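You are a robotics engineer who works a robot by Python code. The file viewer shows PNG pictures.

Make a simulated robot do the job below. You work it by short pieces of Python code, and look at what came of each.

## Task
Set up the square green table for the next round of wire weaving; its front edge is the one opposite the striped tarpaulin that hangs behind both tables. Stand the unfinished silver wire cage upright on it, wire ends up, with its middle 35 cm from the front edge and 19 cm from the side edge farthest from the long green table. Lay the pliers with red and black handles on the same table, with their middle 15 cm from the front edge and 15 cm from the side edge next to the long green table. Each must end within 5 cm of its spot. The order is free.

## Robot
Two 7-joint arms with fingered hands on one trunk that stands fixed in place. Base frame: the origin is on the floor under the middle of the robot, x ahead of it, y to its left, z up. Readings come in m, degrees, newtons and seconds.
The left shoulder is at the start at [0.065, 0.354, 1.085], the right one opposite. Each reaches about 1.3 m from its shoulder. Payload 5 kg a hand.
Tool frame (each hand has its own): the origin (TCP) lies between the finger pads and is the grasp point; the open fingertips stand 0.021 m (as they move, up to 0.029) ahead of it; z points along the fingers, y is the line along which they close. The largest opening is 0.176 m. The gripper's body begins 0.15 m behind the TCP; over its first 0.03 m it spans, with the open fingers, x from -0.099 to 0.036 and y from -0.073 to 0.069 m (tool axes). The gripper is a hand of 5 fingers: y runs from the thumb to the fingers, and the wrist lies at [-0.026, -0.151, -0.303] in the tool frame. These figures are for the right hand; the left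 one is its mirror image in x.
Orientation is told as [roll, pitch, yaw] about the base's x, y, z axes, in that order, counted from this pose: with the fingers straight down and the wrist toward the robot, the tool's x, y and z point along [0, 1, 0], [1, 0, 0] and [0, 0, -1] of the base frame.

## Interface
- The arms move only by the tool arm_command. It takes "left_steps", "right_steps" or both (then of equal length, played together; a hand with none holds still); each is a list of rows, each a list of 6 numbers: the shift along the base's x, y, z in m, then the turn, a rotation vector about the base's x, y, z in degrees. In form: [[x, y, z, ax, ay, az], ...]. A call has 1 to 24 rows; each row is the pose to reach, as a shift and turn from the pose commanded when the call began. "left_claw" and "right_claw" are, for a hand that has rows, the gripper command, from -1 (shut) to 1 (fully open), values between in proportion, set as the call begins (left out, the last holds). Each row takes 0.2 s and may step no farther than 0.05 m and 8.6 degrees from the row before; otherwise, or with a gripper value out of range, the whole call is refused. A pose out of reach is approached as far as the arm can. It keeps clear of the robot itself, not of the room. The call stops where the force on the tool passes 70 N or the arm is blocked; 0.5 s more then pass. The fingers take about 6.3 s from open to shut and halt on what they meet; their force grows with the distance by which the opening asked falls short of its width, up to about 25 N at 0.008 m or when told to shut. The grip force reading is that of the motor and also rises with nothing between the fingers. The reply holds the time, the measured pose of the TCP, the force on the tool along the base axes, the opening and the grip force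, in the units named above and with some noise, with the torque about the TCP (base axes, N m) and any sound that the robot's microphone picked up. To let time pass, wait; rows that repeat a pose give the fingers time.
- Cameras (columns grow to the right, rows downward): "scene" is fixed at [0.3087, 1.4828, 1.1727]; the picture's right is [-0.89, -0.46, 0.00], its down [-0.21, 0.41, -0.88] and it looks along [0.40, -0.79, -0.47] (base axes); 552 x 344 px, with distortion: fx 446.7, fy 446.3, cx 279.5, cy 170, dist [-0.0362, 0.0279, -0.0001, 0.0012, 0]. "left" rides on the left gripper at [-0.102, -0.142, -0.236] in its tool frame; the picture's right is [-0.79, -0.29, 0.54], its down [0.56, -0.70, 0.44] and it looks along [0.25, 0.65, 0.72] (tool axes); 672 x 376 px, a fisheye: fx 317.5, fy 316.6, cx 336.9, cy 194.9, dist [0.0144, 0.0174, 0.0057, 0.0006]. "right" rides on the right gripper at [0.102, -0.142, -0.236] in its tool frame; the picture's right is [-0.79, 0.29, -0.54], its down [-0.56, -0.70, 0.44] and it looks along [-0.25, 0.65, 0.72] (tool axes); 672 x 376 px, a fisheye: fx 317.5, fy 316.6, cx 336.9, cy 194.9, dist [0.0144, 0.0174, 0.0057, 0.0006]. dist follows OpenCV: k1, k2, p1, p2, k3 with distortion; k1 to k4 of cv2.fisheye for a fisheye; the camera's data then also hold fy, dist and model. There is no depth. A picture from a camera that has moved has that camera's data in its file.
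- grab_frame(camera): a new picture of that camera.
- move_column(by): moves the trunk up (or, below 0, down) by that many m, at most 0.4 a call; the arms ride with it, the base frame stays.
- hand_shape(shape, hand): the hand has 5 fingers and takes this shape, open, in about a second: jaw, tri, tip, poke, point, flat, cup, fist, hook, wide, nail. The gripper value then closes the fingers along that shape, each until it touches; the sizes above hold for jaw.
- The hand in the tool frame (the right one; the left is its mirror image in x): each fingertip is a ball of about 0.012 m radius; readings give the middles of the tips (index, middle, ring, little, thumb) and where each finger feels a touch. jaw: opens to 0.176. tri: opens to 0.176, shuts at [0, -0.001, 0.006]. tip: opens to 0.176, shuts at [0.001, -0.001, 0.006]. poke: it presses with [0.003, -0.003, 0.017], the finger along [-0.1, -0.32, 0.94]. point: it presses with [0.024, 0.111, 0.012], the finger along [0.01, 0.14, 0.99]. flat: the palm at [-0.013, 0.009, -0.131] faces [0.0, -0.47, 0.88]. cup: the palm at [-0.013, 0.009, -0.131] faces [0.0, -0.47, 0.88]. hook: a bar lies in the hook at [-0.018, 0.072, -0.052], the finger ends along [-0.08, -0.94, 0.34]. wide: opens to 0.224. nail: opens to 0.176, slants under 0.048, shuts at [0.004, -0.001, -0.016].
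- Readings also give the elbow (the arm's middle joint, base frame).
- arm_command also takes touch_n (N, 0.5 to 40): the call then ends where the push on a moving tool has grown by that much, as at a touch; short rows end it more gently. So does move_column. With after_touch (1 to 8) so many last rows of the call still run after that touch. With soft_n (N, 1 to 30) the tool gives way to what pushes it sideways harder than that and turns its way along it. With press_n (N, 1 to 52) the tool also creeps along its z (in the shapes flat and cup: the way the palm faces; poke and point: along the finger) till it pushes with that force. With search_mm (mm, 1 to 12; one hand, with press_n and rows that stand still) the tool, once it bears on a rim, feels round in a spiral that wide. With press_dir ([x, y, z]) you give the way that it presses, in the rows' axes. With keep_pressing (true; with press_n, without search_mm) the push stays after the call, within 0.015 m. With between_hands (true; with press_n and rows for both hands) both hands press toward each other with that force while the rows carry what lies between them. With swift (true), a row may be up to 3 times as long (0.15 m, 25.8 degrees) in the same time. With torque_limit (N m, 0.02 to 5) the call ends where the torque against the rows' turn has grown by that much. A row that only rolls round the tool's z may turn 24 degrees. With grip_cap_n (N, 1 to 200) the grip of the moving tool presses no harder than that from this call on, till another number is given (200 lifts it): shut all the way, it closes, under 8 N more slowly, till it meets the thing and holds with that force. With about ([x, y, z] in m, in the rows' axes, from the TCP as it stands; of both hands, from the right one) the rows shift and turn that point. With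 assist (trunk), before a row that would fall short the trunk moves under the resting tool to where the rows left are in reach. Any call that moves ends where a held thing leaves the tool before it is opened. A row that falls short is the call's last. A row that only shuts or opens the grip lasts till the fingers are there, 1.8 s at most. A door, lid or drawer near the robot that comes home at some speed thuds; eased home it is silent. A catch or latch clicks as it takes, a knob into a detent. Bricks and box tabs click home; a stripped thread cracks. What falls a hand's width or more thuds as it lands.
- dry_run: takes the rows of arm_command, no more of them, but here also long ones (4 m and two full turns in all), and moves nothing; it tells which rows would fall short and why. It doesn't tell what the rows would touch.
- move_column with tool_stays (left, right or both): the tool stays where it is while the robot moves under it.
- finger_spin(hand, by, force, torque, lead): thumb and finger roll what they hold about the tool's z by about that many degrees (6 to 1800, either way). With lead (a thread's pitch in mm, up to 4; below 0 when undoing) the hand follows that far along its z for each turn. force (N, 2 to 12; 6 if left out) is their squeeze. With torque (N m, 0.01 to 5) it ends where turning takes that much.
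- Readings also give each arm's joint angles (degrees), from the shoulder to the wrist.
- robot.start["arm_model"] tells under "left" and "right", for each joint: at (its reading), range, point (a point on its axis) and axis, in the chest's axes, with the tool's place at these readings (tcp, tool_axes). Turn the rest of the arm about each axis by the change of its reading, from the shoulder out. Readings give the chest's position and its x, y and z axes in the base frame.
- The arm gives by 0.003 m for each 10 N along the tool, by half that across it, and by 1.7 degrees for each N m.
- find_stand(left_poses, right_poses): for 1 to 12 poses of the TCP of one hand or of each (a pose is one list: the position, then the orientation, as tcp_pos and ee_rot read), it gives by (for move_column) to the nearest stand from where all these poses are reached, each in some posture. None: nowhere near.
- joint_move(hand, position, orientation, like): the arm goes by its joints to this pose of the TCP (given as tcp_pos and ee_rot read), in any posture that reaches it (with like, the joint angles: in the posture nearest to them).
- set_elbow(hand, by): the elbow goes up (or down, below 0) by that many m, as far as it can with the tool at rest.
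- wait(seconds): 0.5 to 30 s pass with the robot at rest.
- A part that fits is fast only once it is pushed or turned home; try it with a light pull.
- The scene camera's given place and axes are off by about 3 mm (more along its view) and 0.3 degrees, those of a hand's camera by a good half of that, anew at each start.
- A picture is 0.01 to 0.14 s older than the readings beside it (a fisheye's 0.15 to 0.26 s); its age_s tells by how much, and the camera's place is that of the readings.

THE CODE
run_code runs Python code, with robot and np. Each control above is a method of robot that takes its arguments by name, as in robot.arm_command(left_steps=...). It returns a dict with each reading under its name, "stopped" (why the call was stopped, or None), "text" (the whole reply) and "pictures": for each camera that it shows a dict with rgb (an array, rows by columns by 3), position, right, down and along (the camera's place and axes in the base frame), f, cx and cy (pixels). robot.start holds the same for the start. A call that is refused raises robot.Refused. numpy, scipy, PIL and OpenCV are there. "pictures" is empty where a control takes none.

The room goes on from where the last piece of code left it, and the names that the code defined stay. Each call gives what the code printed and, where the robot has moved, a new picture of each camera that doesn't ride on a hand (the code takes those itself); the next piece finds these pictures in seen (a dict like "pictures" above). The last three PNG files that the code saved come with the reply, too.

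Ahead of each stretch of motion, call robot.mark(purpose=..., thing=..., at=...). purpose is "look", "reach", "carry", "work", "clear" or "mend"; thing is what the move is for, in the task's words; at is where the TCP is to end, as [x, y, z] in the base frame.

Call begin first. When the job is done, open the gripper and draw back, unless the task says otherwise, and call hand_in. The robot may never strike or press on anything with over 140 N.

Request:
begin()

```text
The code runs in /workdir/runs/start0.
t: 0.0
left_tcp_pos: [0.499, 0.6469, 0.7949]
left_ee_rot: [0.1, 0.1, 0.2]
left_contact_force: [0.8, -1.0, 0.2]
left_moment: [0.01, -0.02, 0.01]
left_width: 0.1756
left_grip_force: 0.0
left_shape: jaw
left_fingertips: [[-0.0112, 0.0989, 0.0046], [0.0193, 0.0997, 0.007], [0.0471, 0.1011, 0.0002], [0.0746, 0.0982, -0.032], [0.0007, -0.1008, 0.0041]]
left_joint angles: [-15.3, 54.6, 51.5, 137.8, 67.8, -90.6, 17.5]
left_elbow: [-0.0278, 0.7776, 0.8362]
right_tcp_pos: [0.7641, 0.0372, 0.7993]
right_ee_rot: [-0.1, 0.1, 0.0]
right_contact_force: [-0.3, -0.6, -0.1]
right_moment: [0.0, -0.02, 0.03]
right_width: 0.1756
right_grip_force: 0.0
right_shape: jaw
right_fingertips: [[0.0117, 0.0999, 0.0051], [-0.0193, 0.1, 0.0065], [-0.0484, 0.101, -0.0002], [-0.0746, 0.0978, -0.0318], [0.0002, -0.1011, 0.004]]
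right_joint angles: [53.4, -13.1, -34.2, 104.8, -8.6, -116.3, 31.8]
right_elbow: [0.4136, -0.2224, 0.7559]
trunk travel left (down, up): [-0.246, 0.555]
chest position: [0.0606, 0.0006, 1.0858]
chest axes: [[0.9809, -0.0002, -0.1944], [0.0002, 1.0, -0.0002], [0.1944, 0.0001, 0.9809]]
at 0 s; pictures: scene
```

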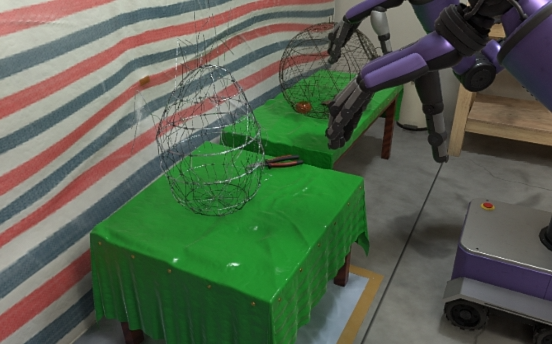

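```python
from PIL import Image
import cv2
print(robot.start.keys())
def save(p,name,s=2):
    im=Image.fromarray(p['rgb']); im=im.resize((im.width*s,im.height*s),Image.LANCZOS); im.save(name)
P0={}
for c in ['scene','left','right']:
    r=robot.grab_frame(camera=c)
    p=r['pictures'][c]; P0[c]=p
    print(c,{k:v for k,v in p.items() if k!='rgb'})
    save(p,c+'0.png',3 if c=='scene' else 2)
print(robot.start['arm_model'])
```

```text
dict_keys(['stopped', 'text', 't', 'left_tcp_pos', 'left_ee_rot', 'left_contact_force', 'left_moment', 'left_width', 'left_grip_force', 'left_shape', 'left_fingertips', 'left_joint angles', 'left_elbow', 'right_tcp_pos', 'right_ee_rot', 'right_contact_force', 'right_moment', 'right_width', 'right_grip_force', 'right_shape', 'right_fingertips', 'right_joint angles', 'right_elbow', 'trunk travel left (down, up)', 'chest position', 'chest axes', 'pictures', 'arm_model'])
scene {'position': array([0.3087, 1.4828, 1.1727]), 'right': array([-0.8892, -0.4575,  0.    ]), 'down': array([-0.2132,  0.4143, -0.8848]), 'along': array([ 0.4048, -0.7868, -0.466 ]), 'f': 446.7, 'cx': 279.5, 'cy': 170.0, 'fy': 446.3, 'dist': array([-0.0362,  0.0279, -0.0001,  0.0012,  0.    ]), 'model': 'radial', 'age_s': 0.077}
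left {'position': array([0.3571, 0.5439, 1.0315]), 'right': array([-0.2877, -0.7912, -0.5397]), 'down': array([-0.7043,  0.5567, -0.4406]), 'along': array([ 0.649 ,  0.2533, -0.7174]), 'f': 317.5, 'cx': 336.9, 'cy': 194.9, 'fy': 316.6, 'dist': array([0.0144, 0.0174, 0.0057, 0.0006]), 'model': 'fisheye', 'age_s': 0.231}
right {'position': array([0.6218, 0.1383, 1.0358]), 'right': array([ 0.2887, -0.7916,  0.5386]), 'down': array([-0.7032, -0.557 , -0.4419]), 'along': array([ 0.6498, -0.2512, -0.7174]), 'f': 317.5, 'cx': 336.9, 'cy': 194.9, 'fy': 316.6, 'dist': array([0.0144, 0.0174, 0.0057, 0.0006]), 'model': 'fisheye', 'age_s': 0.189}
{'left': {'at': [-15.29, 54.65, 51.45, 137.85, 67.84, -90.61, 17.5], 'range': [[-66.0, 170.0], [-23.0, 147.0], [-147.0, 147.0], [2.0, 144.0], [-164.0, 164.0], [-115.0, 115.0], [-172.0, 172.0]], 'point': [[0.0047, 0.2682, -0.0017], [0.0047, 0.354, -0.0017], [-0.017, 0.4761, -0.0855], [-0.0395, 0.7778, -0.2643], [0.069, 0.7658, -0.1586], [0.263, 0.6715, 0.0687], [0.3045, 0.6716, 0.0325]], 'axis': [[0.0, -1.0, -0.0002], [0.9682, 0.0001, -0.2501], [0.1447, -0.8157, 0.5601], [0.6302, -0.3604, -0.6877], [-0.6192, 0.3011, -0.7252], [-0.1962, -0.9536, -0.2284], [-0.7537, -0.0024, 0.6572]], 'slides': [False, False, False, False, False, False, False], 'tcp': [0.473, 0.6461, -0.1964], 'tool_axes': [[-0.0015, 1.0, 0.0019], [0.9785, 0.0011, 0.2064], [0.2064, 0.0022, -0.9785]]}, 'right': {'at': [53.37, -13.1, -34.24, 104.8, -8.63, -116.32, 31.82], 'range': [[-66.0, 170.0], [-23.0, 147.0], [-147.0, 147.0], [2.0, 144.0], [-164.0, 164.0], [-115.0, 115.0], [-172.0, 172.0]], 'point': [[0.0047, -0.2685, -0.0018], [0.0047, -0.3543, -0.0018], [0.123, -0.3203, -0.0871], [0.4129, -0.221, -0.2589], [0.469, -0.1382, -0.1444], [0.521, 0.0096, 0.1269], [0.5625, 0.0096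, 0.0908]], 'axis': [[0.0, -1.0, -0.0002], [-0.5852, 0.0001, -0.8109], [0.7898, 0.2267, -0.5699], [0.4812, -0.8053, 0.3465], [0.166, 0.4717, 0.866], [0.3465, -0.85, 0.3967], [0.754, 0.0008, -0.6569]], 'slides': [False, False, False, False, False, False, False], 'tcp': [0.7311, 0.0362, -0.138], 'tool_axes': [[-0.0002, 1.0, 0.001], [0.9784, 0.0, 0.2068], [0.2068, 0.001, -0.9784]]}}
at 0 s; pictures: scene0.png, left0.png, right0.png
```

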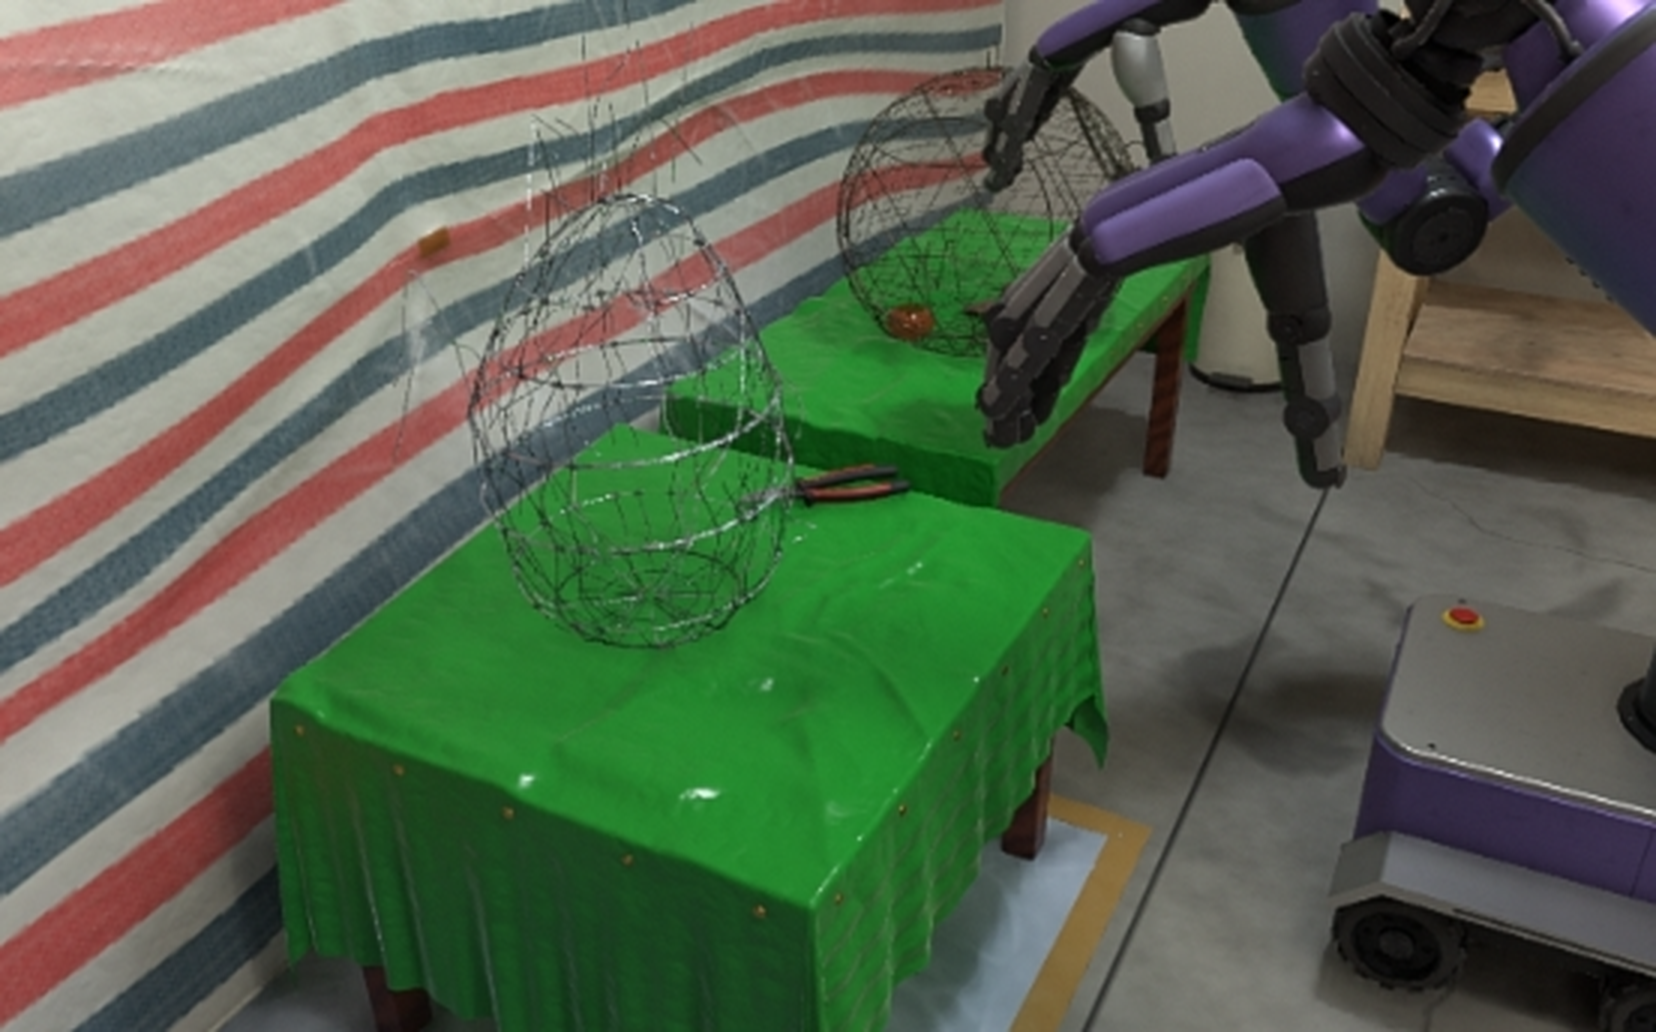

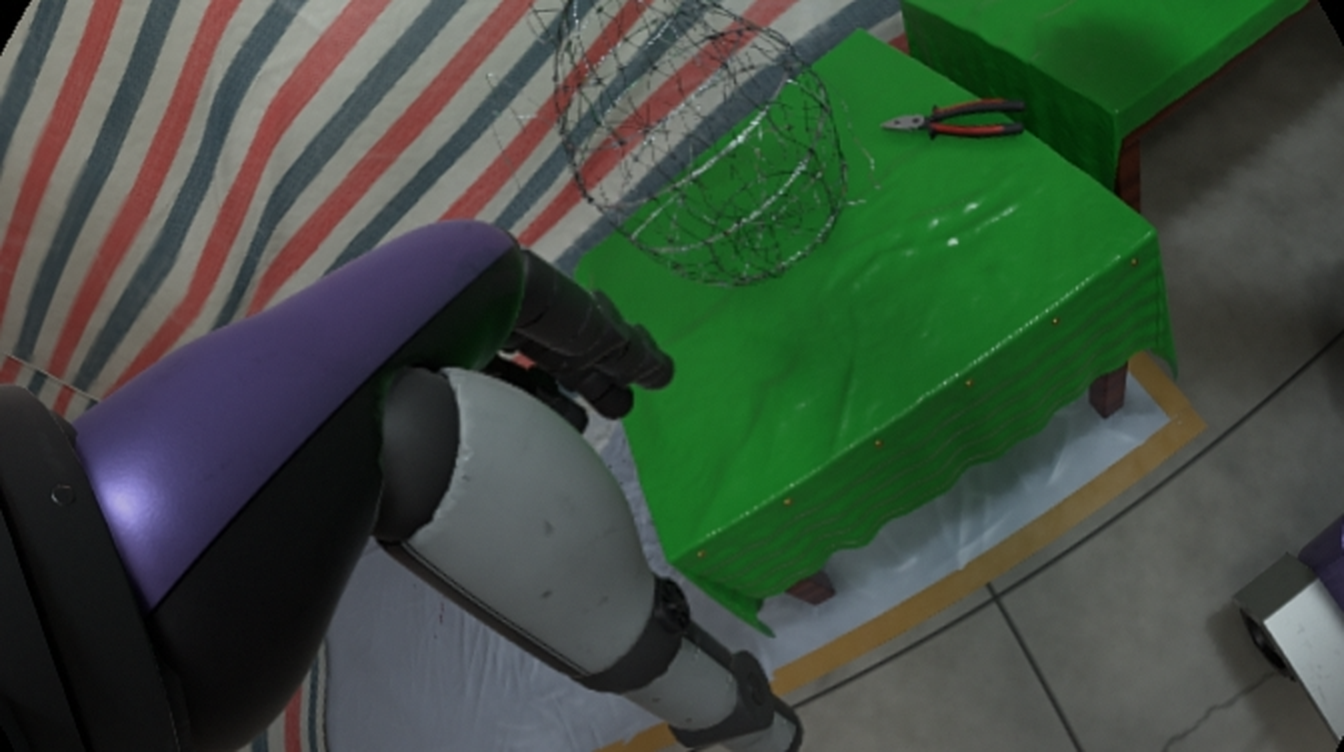

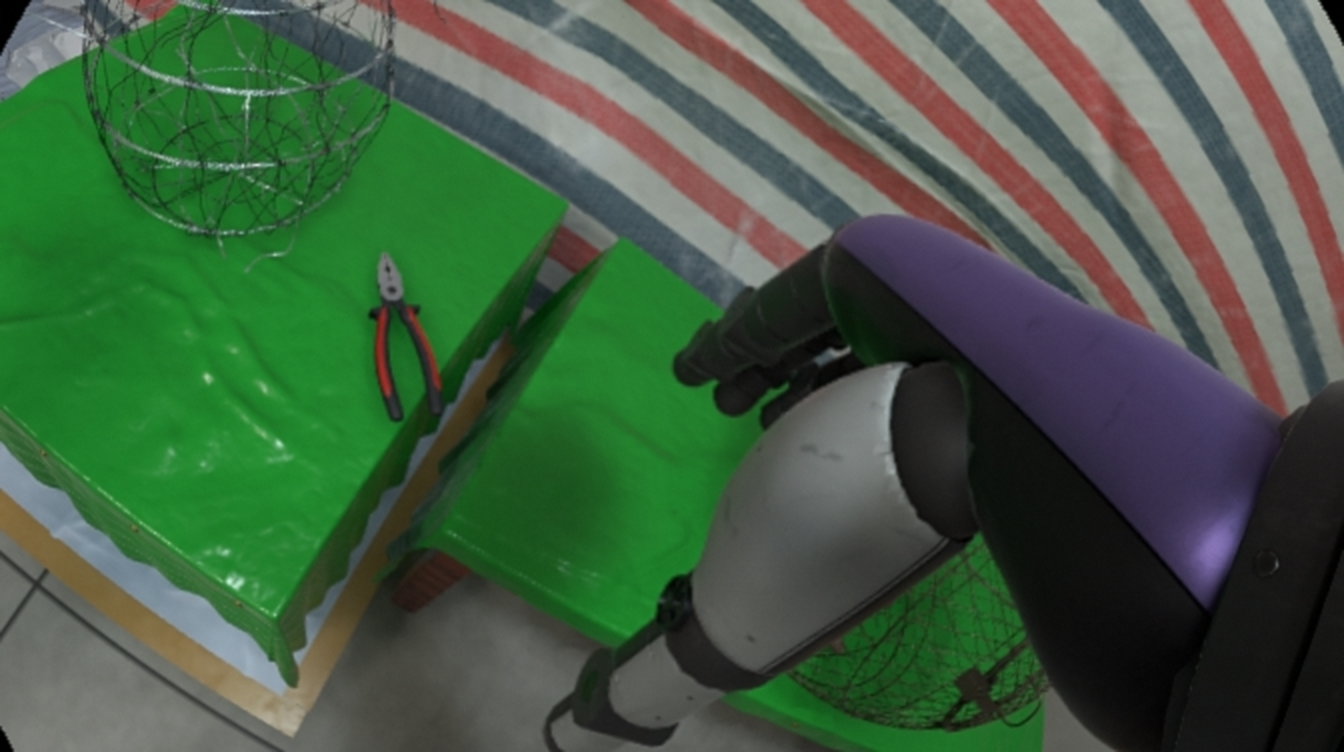

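```python
def Kof(p): return np.array([[p['f'],0,p['cx']],[0,p['fy'],p['cy']],[0,0,1.]])
def Rof(p): return np.array([p['right'],p['down'],p['along']]).T
def ray(p,uv):
    a=np.array(uv,float).reshape(1,1,2)
    if p['model']=='fisheye': n=cv2.fisheye.undistortPoints(a,Kof(p),np.array(p['dist'],float).reshape(4,1))
    else: n=cv2.undistortPoints(a,Kof(p),np.array(p['dist'],float))
    d=Rof(p)@np.array([n[0,0,0],n[0,0,1],1]); return np.array(p['position']),d/np.linalg.norm(d)
def proj(p,X):
    X=np.array(X,float).reshape(-1,3); Xc=(X-p['position'])@Rof(p)
    if p['model']=='fisheye':
        r=np.hypot(Xc[:,0],Xc[:,1]); th=np.arctan2(r,Xc[:,2]); k=p['dist']
        td=th*(1+k[0]*th**2+k[1]*th**4+k[2]*th**6+k[3]*th**8)
        return np.c_[p['f']*td*Xc[:,0]/r+p['cx'],p['fy']*td*Xc[:,1]/r+p['cy']]
    return cv2.projectPoints(Xc,np.zeros(3),np.zeros(3),Kof(p),np.array(p['dist'],float))[0].reshape(-1,2)
def tri(obs):
    A=np.zeros((3,3));b=np.zeros(3)
    for p,uv in obs:
        o,d=ray(p,uv);M=np.eye(3)-np.outer(d,d);A+=M;b+=M@o
    X=np.linalg.solve(A,b)
    return X,[float(np.round(np.linalg.norm(proj(p,X)[0]-uv),1)) for p,uv in obs]
def onz(p,uv,z):
    o,d=ray(p,uv); return o+d*(z-o[2])/d[2]
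def U(u,v,s): return np.array([(u+.5)/s-.5,(v+.5)/s-.5])
S,L,R=P0['scene'],P0['left'],P0['right']
np.set_printoptions(precision=4,suppress=True)
pts={'FR':[(S,U(1089,534,3)),(L,U(1156,231,2)),(R,U(277,617,2))],
'BR':[(S,U(620,424,3)),(L,U(861,29,2)),(R,U(568,203,2))],
'FL':[(S,U(814,905,3)),(L,U(670,561,2))],
'BL':[(S,U(272,697,3)),(L,U(574,268,2))],
'tip':[(S,U(738,503,3)),(L,U(882,125,2)),(R,U(385,253,2))],
'h1':[(S,U(908,486,3)),(L,U(1023,129,2)),(R,U(397,419,2))],
'h2':[(S,U(897,470,3)),(L,U(1026,106,2)),(R,U(437,414,2))],
'longFL':[(S,U(996,463,3)),(L,U(1118,112,2)),(R,U(437,535,2))],
'longBL':[(S,U(668,390,3)),(R,U(622,239,2))],
}
for k,o in pts.items(): print(k,*tri(o))
def crop(p,box,name,s=6,over=None):
    im=Image.fromarray(p['rgb']).crop(box); im=im.resize((im.width*s,im.height*s),Image.BICUBIC)
    a=np.array(im)
    if over is not None:
        for X,col in over:
            for u,v in proj(p,X):
                if np.isfinite(u) and abs(u)<5000 and abs(v)<5000: cv2.circle(a,(int(round((u-box[0]+.5)*s-.5)),int(round((v-box[1]+.5)*s-.5))),2,col,-1)
    Image.fromarray(a).save(name)
crop(S,(120,0,320,230),'a.png',6)
crop(L,(230,0,530,160),'b.png',5)
crop(R,(0,0,260,220),'c.png',5)
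```

```text
FR [0.6731 0.1836 0.4499] [3.1, 1.3, 4.5]
BR [1.3045 0.1873 0.4611] [1.8, 0.5, 2.6]
FL [0.6698 0.8298 0.4507] [1.9, 1.9]
BL [1.2336 0.83   0.4551] [1.6, 1.3]
tip [1.0497 0.3139 0.4644] [2.6, 0.9, 3.1]
h1 [0.8916 0.1904 0.4645] [2.5, 1.0, 3.8]
h2 [0.9197 0.1602 0.4667] [2.4, 0.7, 3.8]
longFL [0.8146 0.0988 0.4733] [2.0, 1.5, 2.2]
longBL [1.2876 0.0968 0.4794] [1.8, 2.7]
at 0 s; pictures: a.png, b.png, c.png
```

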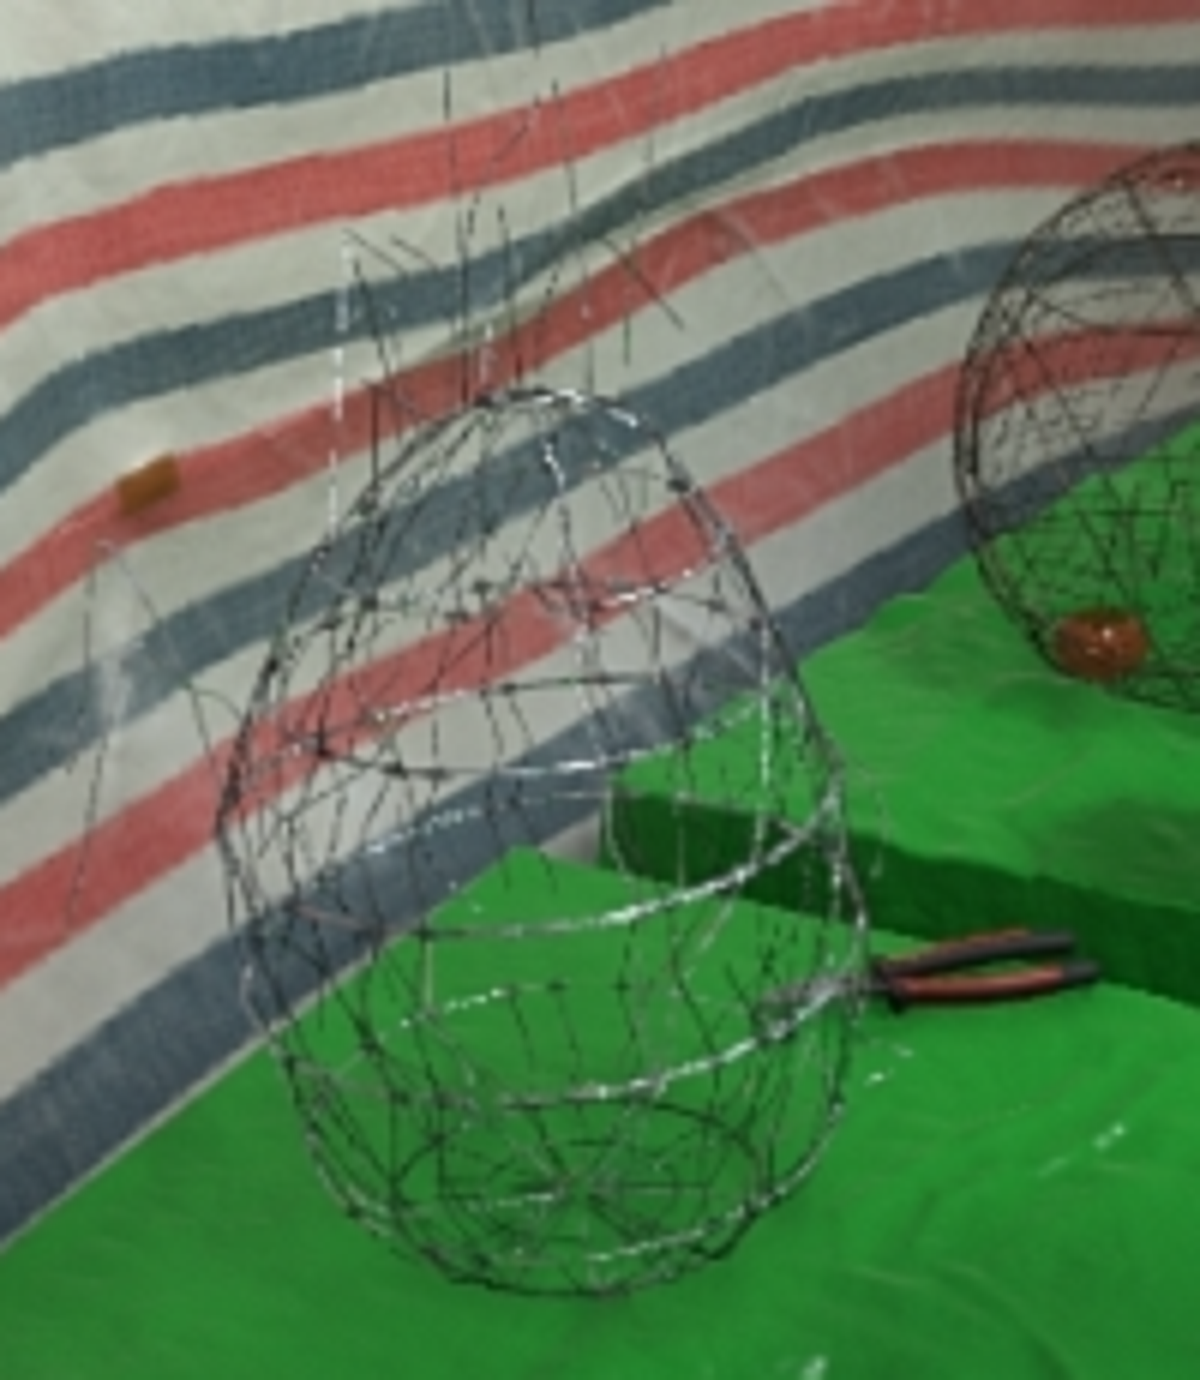

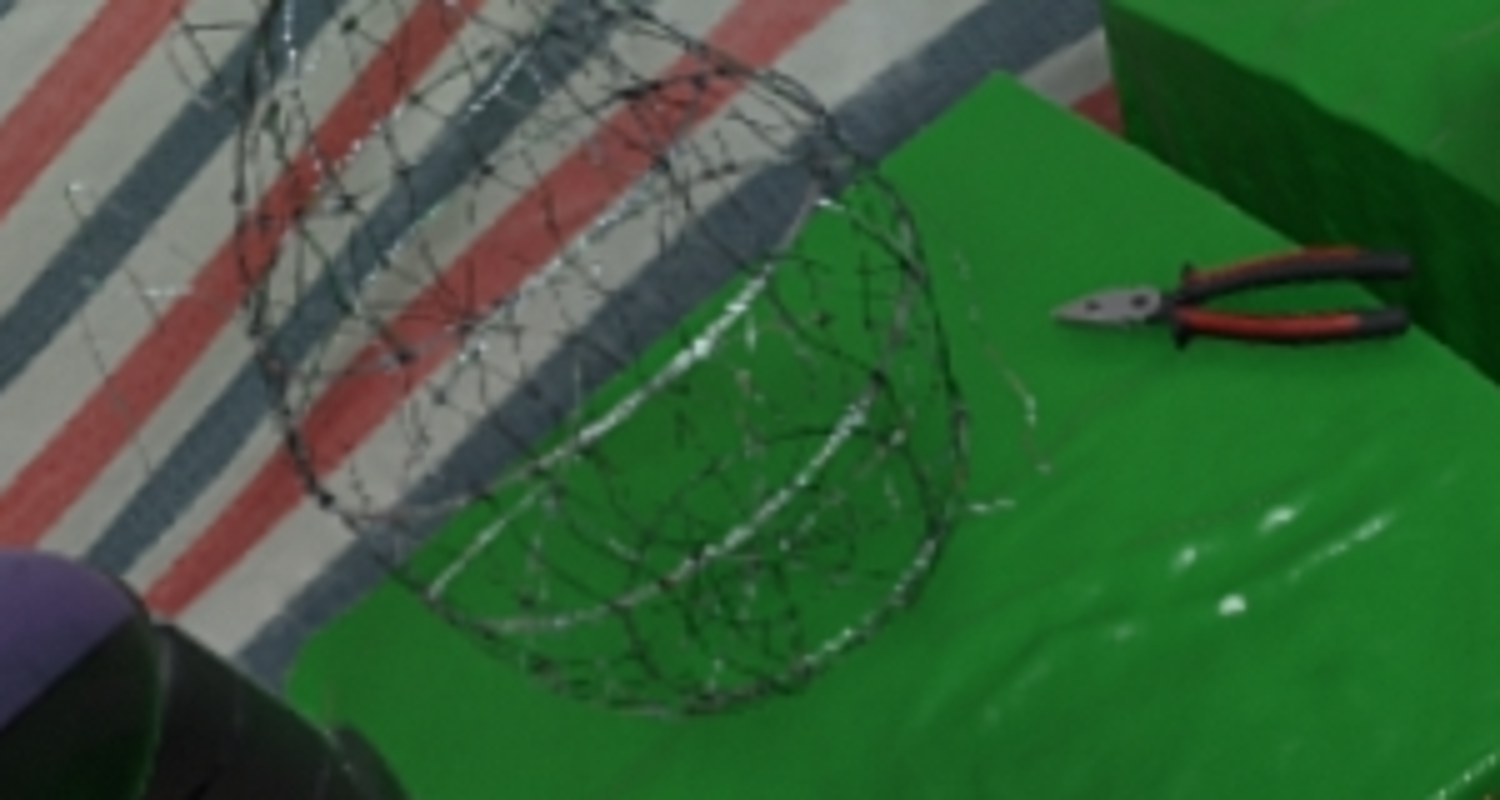

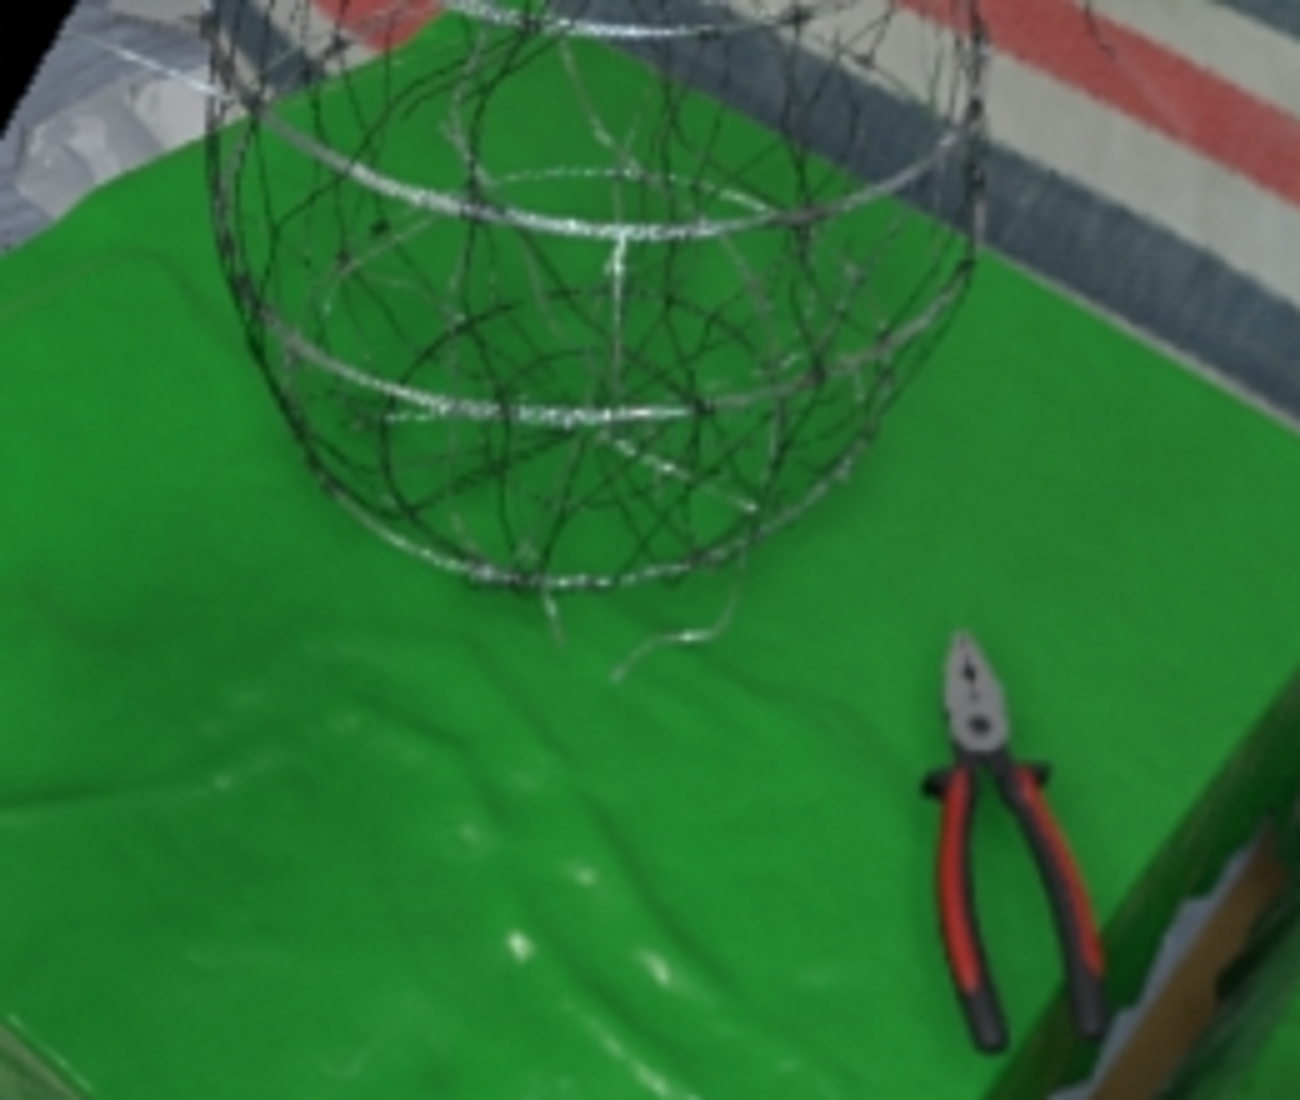

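```python
def avg(c,n=10):
    ps=[robot.grab_frame(camera=c)['pictures'][c] for _ in range(n)]
    p=dict(ps[-1]); p['rgb']=np.mean([q['rgb'].astype(float) for q in ps],0).round().astype(np.uint8)
    for k in ['position','right','down','along']: p[k]=np.mean([q[k] for q in ps],0)
    return p
S,L,R=avg('scene'),avg('left'),avg('right')
def C(box,u,v,s): return U(u,v,s)+np.array(box[:2])
print(tri([(S,C((120,0),575,1190,6)),(R,C((0,0),590,428,5))]))
crop(S,(140,0,290,130),'a.png',9)
crop(S,(140,100,290,230),'b.png',9)
crop(R,(0,0,260,220),'c.png',5)
```

```text
(array([1.0294, 0.5237, 0.456 ]), [1.6, 2.2])
at 0 s; pictures: a.png, b.png, c.png
```

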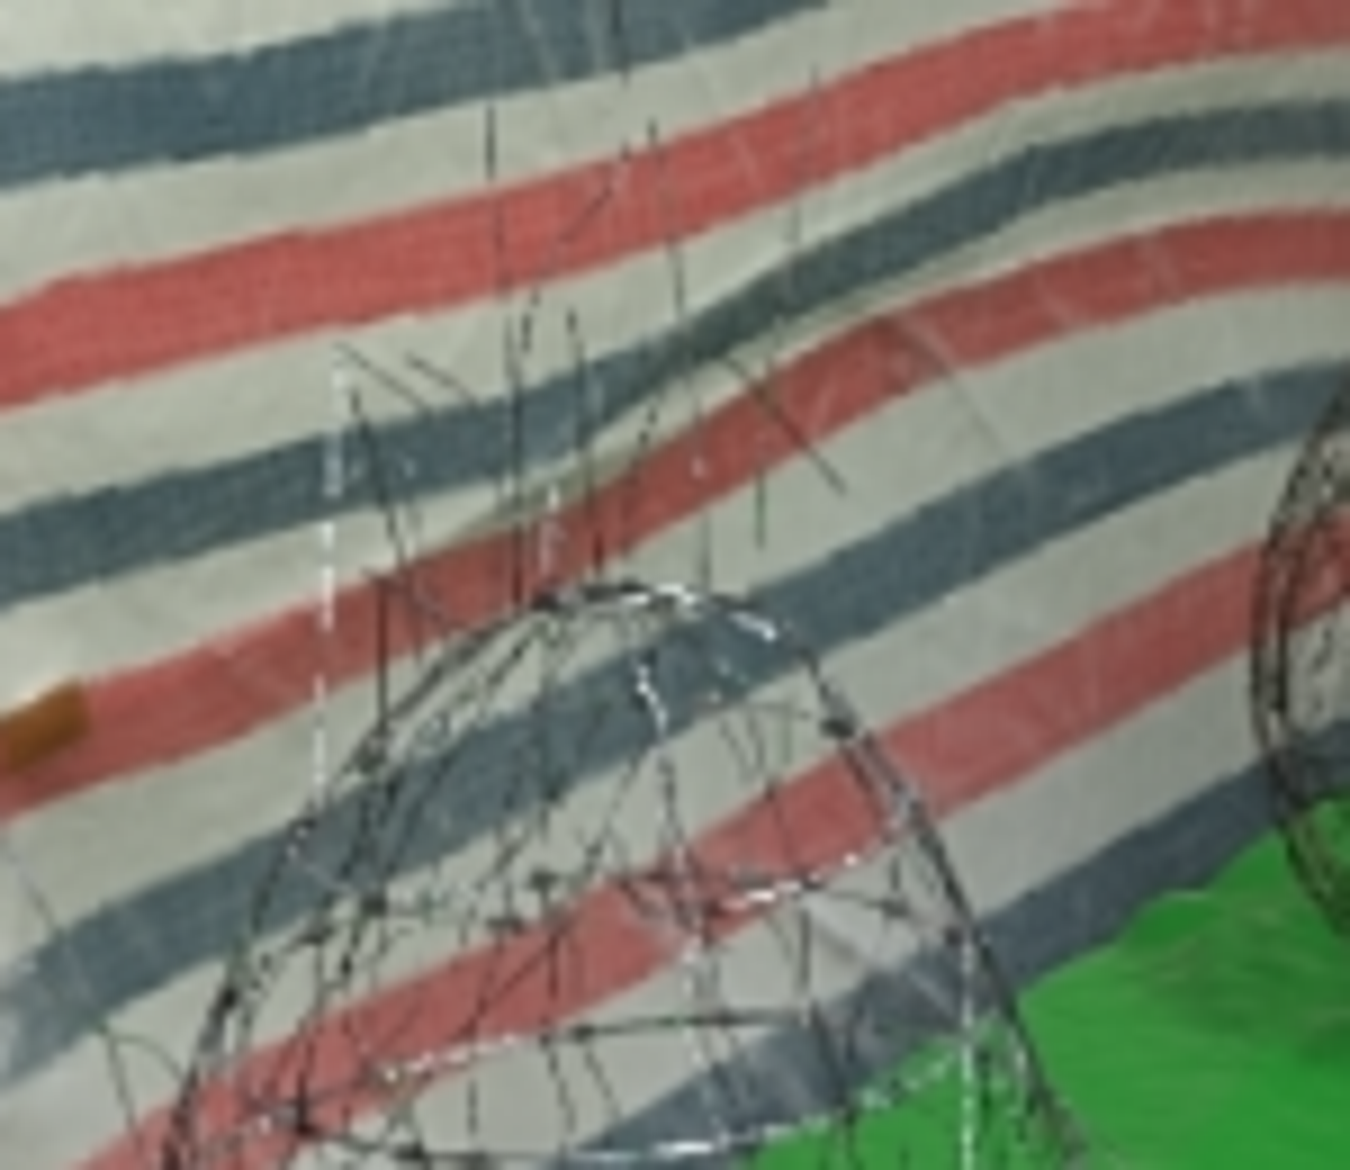

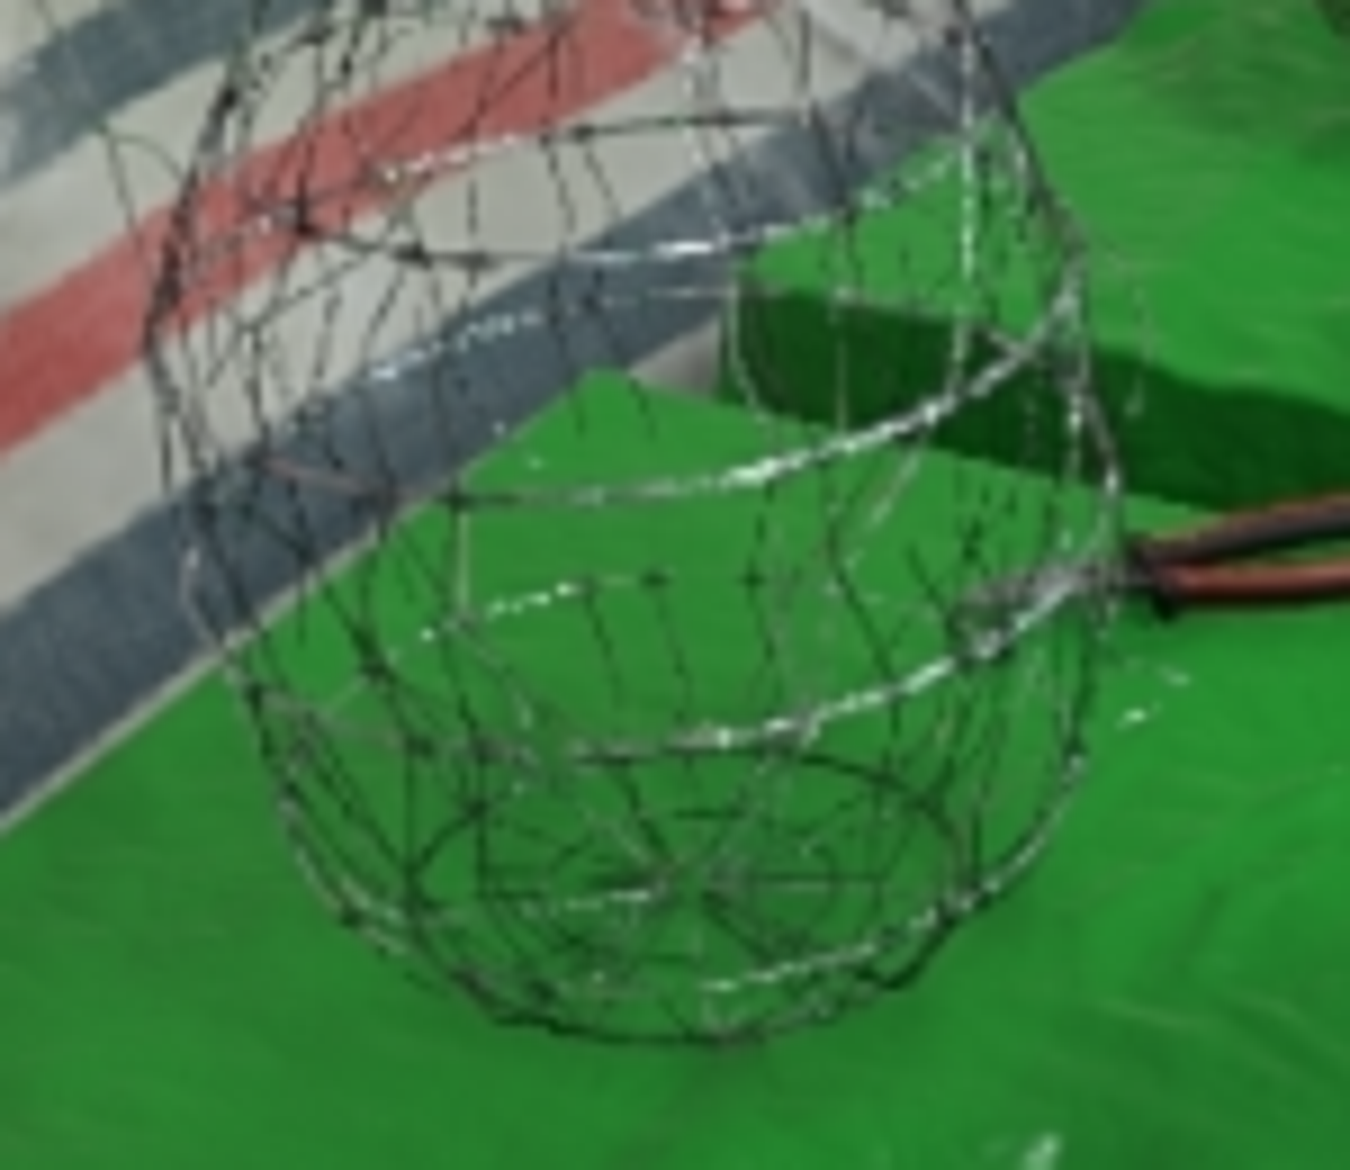

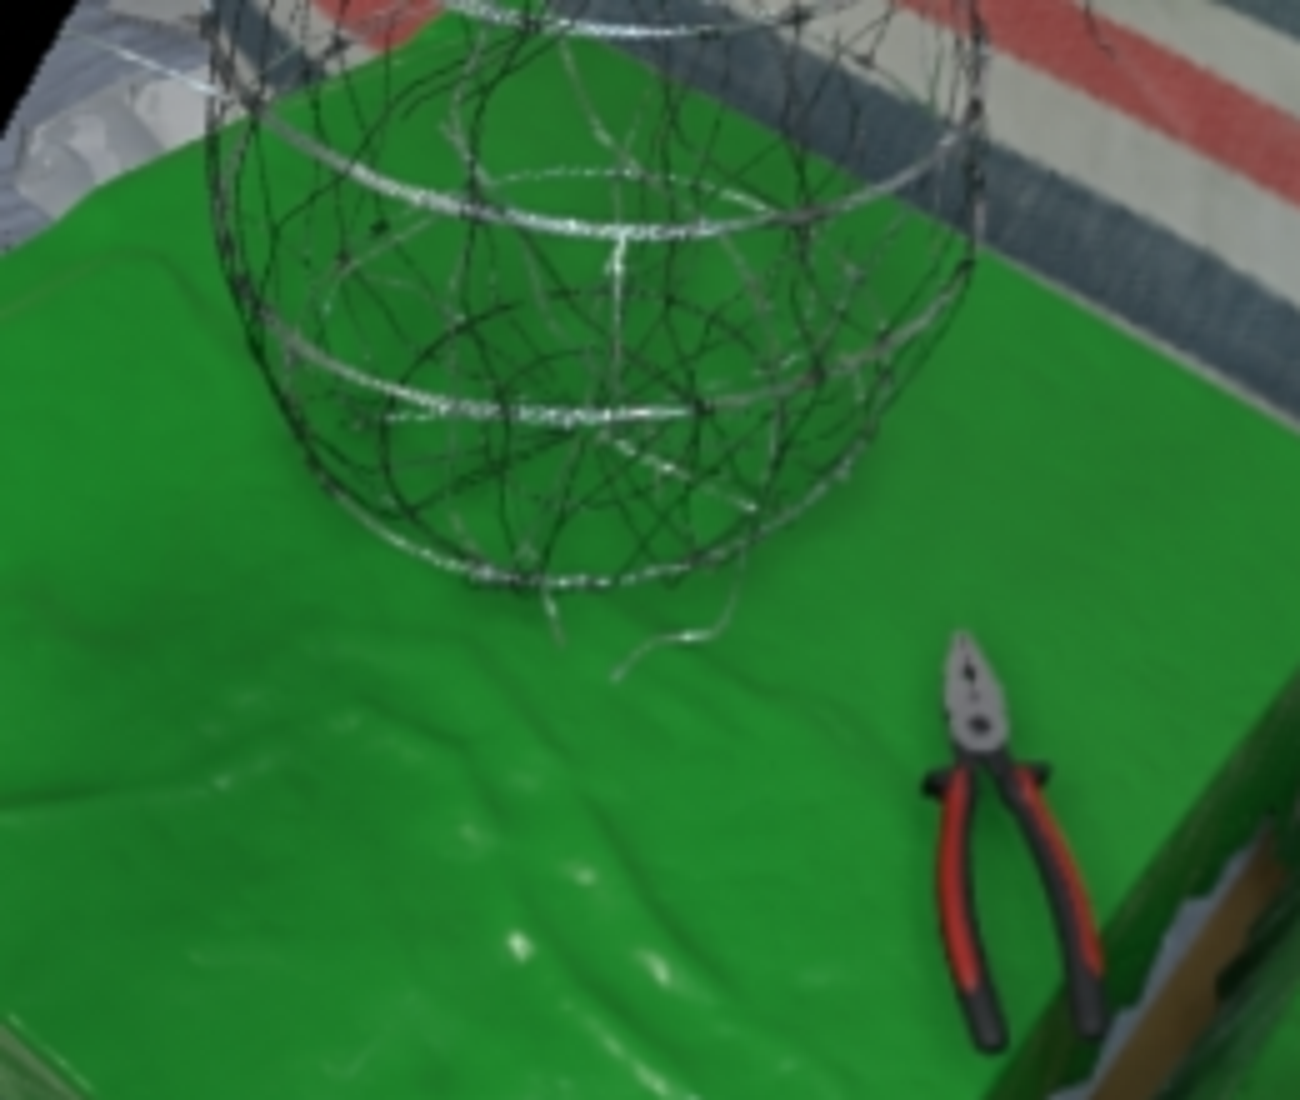

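```python
from scipy.optimize import least_squares
from scipy.spatial.transform import Rotation as Ro
def adj(p,v):
    q=dict(p);M=Ro.from_rotvec(v[:3]).as_matrix()
    for k in ['right','down','along']: q[k]=M@p[k]
    q['position']=p['position']+v[3:6];return q
cams=[S,L,R]
ob={'FR':[(0,U(1089,534,3)),(1,U(1156,231,2)),(2,U(277,617,2))],
'BR':[(0,C((140,100),597,367,9)),(1,C((230,0),997,69,5)),(2,U(568,203,2))],
'FL':[(0,U(814,905,3)),(1,U(670,561,2))],
'tip':[(1,C((230,0),1053,315,5)),(2,U(961,630,5))],
'piv':[(1,C((230,0),1141,302,5)),(2,U(979,724,5))],
'h1':[(0,C((120,0),1098,970,6)),(1,C((230,0),1408,321,5)),(2,U(992,1050,5))],
'h2':[(0,C((120,0),1075,940,6)),(1,C((230,0),1413,264,5)),(2,U(1093,1035,5))],
'g1':[(0,C((120,0),897,1010,6)),(1,C((230,0),1182,346,5)),(2,U(925,785,5))],
'base':[(0,C((140,100),685,885,9)),(2,U(590,428,5))],
's1':[(0,U(838,899,3)),(1,U(701,553,2))],
's2':[(0,U(902,809,3)),(1,U(787,501,2))],
's3':[(0,U(957,735,3)),(1,U(878,443,2))],
's4':[(0,U(1005,670,3)),(1,U(968,383,2)),(2,U(44,454,2))],
's5':[(0,U(1045,610,3)),(1,U(1055,321,2)),(2,U(134,529,2))],
's6':[(0,U(1081,563,3)),(1,U(1133,261,2)),(2,U(239,604,2))],
}
names=list(ob)
X0=np.array([tri([(cams[i],uv) for i,uv in ob[n]])[0] for n in names])
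def res(v):
    cs=[adj(cams[i],v[6*i:6*i+6]) for i in range(3)];X=v[18:].reshape(-1,3);r=[]
    for j,n in enumerate(names):
        for i,uv in ob[n]: r+=list((proj(cs[i],X[j])[0]-uv)/0.6)
    for i in range(3):
        s=1 if i==0 else .7
        r+=list(v[6*i:6*i+3]/np.radians(.3*s))+list(v[6*i+3:6*i+6]/(.003*s))
    return r
so=least_squares(res,np.r_[np.zeros(18),X0.ravel()],loss='soft_l1')
print(so.cost,np.degrees(so.x[:18].reshape(3,6)[:,:3]),so.x[:18].reshape(3,6)[:,3:])
ADJ=so.x[:18].reshape(3,6)
Sa,La,Ra=[adj(cams[i],ADJ[i]) for i in range(3)]
ca=[Sa,La,Ra]
for n in names: print(n,*tri([(ca[i],uv) for i,uv in ob[n]]))
rings={
3:([(270,462),(380,493),(460,500),(600,495),(760,472),(930,413),(1020,352),(1075,290),(385,375),(520,320),(620,295),(720,293)],[(365,520),(480,497),(590,435),(700,350),(770,270),(815,205)],[(262,110),(360,178),(470,208),(620,232),(800,215),(900,180),(960,135)]),
2:([(260,695),(420,745),(580,750),(720,738),(870,700),(990,645),(1070,590),(430,635),(560,592),(655,578),(755,578)],[(470,620),(530,627),(620,603),(710,555),(800,480),(860,415),(880,378)],[(270,320),(350,380),(450,405),(580,415),(700,408),(820,378),(900,335),(965,270),(490,183),(570,172),(680,182),(770,210)]),
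1:([(290,810),(350,915),(540,992),(720,988),(870,950),(990,885),(1075,760)],[(640,712),(740,695),(830,650),(910,580),(940,520)],[(320,470),(400,540),(490,573),(580,583),(700,562),(800,510),(860,450)]),
0:([(415,880),(480,800),(600,762),(800,755),(930,805),(970,870),(900,985),(730,1042),(520,1020)],[],[(385,450),(420,355),(490,305),(620,288),(740,325)]),
4:([(300,228),(415,255),(560,260),(690,247),(850,215),(950,165),(390,175),(580,132),(730,120),(800,120)],[],[(450,5),(530,22),(640,32),(740,22),(800,12)])}
def circ(v,n=720):
    t=np.linspace(0,2*np.pi,n,endpoint=False);c,s=np.cos(t),np.sin(t)
    return np.c_[v[0]+v[3]*c,v[1]+v[3]*s,v[2]+v[3]*(v[4]*c+v[5]*s)]
RG={}
for k in sorted(rings):
    a,b,c=rings[k]
    O=[(Sa,[C((140,100),*q,9) for q in a]),(La,[C((230,0),*q,5) for q in b]),(Ra,[U(*q,5) for q in c])]
    def rs(v):
        r=[]
        for p,qs in O:
            uv=proj(p,circ(v,2000))
            for q in qs: r.append(np.min(np.linalg.norm(uv-q,axis=1)))
        return r+[v[4]*10,v[5]*10]
    f=least_squares(rs,[1.03,.523,[.455,.5,.58,.66,.74][k],[.1,.14,.16,.16,.13][k],0,0],diff_step=None,x_scale=[.01]*4+[.1]*2)
    RG[k]=f.x;print(k,f.x,np.sqrt(np.mean(f.fun**2)))
ov=[(circ(v,60),(255,255,0)) for v in RG.values()]
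crop(Sa,(140,50,290,230),'a.png',7,ov);crop(La,(230,0,530,160),'b.png',5,ov);crop(Ra,(0,0,260,220),'c.png',5,ov)
```

```text
8.151976066750107 [[ 0.0539 -0.172   0.4961]
 [-0.0637 -0.0055  0.2328]
 [ 0.0401  0.0493 -0.1598]] [[ 0.0018  0.0004 -0.0002]
 [-0.0003 -0.0002  0.0004]
 [-0.0004  0.     -0.0003]]
FR [0.6792 0.184  0.4476] [0.1, 0.5, 0.8]
BR [1.3238 0.187  0.4549] [0.0, 0.5, 0.6]
FL [0.6758 0.833  0.4473] [0.3, 0.3]
tip [1.0594 0.3166 0.4618] [0.3, 0.4]
piv [1.02   0.2791 0.4665] [0.2, 0.3]
h1 [0.8996 0.1903 0.4611] [0.1, 0.1, 0.0]
h2 [0.9296 0.16   0.4618] [0.1, 0.2, 0.3]
g1 [0.9852 0.2809 0.4557] [0.1, 0.6, 0.6]
base [1.0384 0.528  0.4522] [0.1, 0.1]
s1 [0.6732 0.8016 0.4287] [0.2, 0.3]
s2 [0.6735 0.6852 0.4299] [0.0, 0.1]
s3 [0.6739 0.569  0.4287] [0.2, 0.3]
s4 [0.6734 0.4534 0.4289] [0.3, 0.5, 0.3]
s5 [0.673  0.3376 0.4325] [0.4, 0.4, 0.5]
s6 [0.6741 0.2213 0.4304] [0.1, 0.7, 0.7]
0 [1.038  0.5266 0.4519 0.0978 0.034  0.0178] 0.5271236229074054
1 [ 1.0365  0.5256  0.4999  0.1323  0.0132 -0.0598] 0.43791737168261646
2 [ 1.0373  0.5311  0.5469  0.1433 -0.3881 -0.1065] 5.474986458115891
3 [ 1.0502  0.5896  0.6631  0.1738 -0.2268  0.1603] 2.8298129082899597
4 [ 1.0187  0.5555  0.7236  0.0985 -0.1512  0.099 ] 0.9262571699997381
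at 0 s; pictures: a.png, b.png, c.png
```

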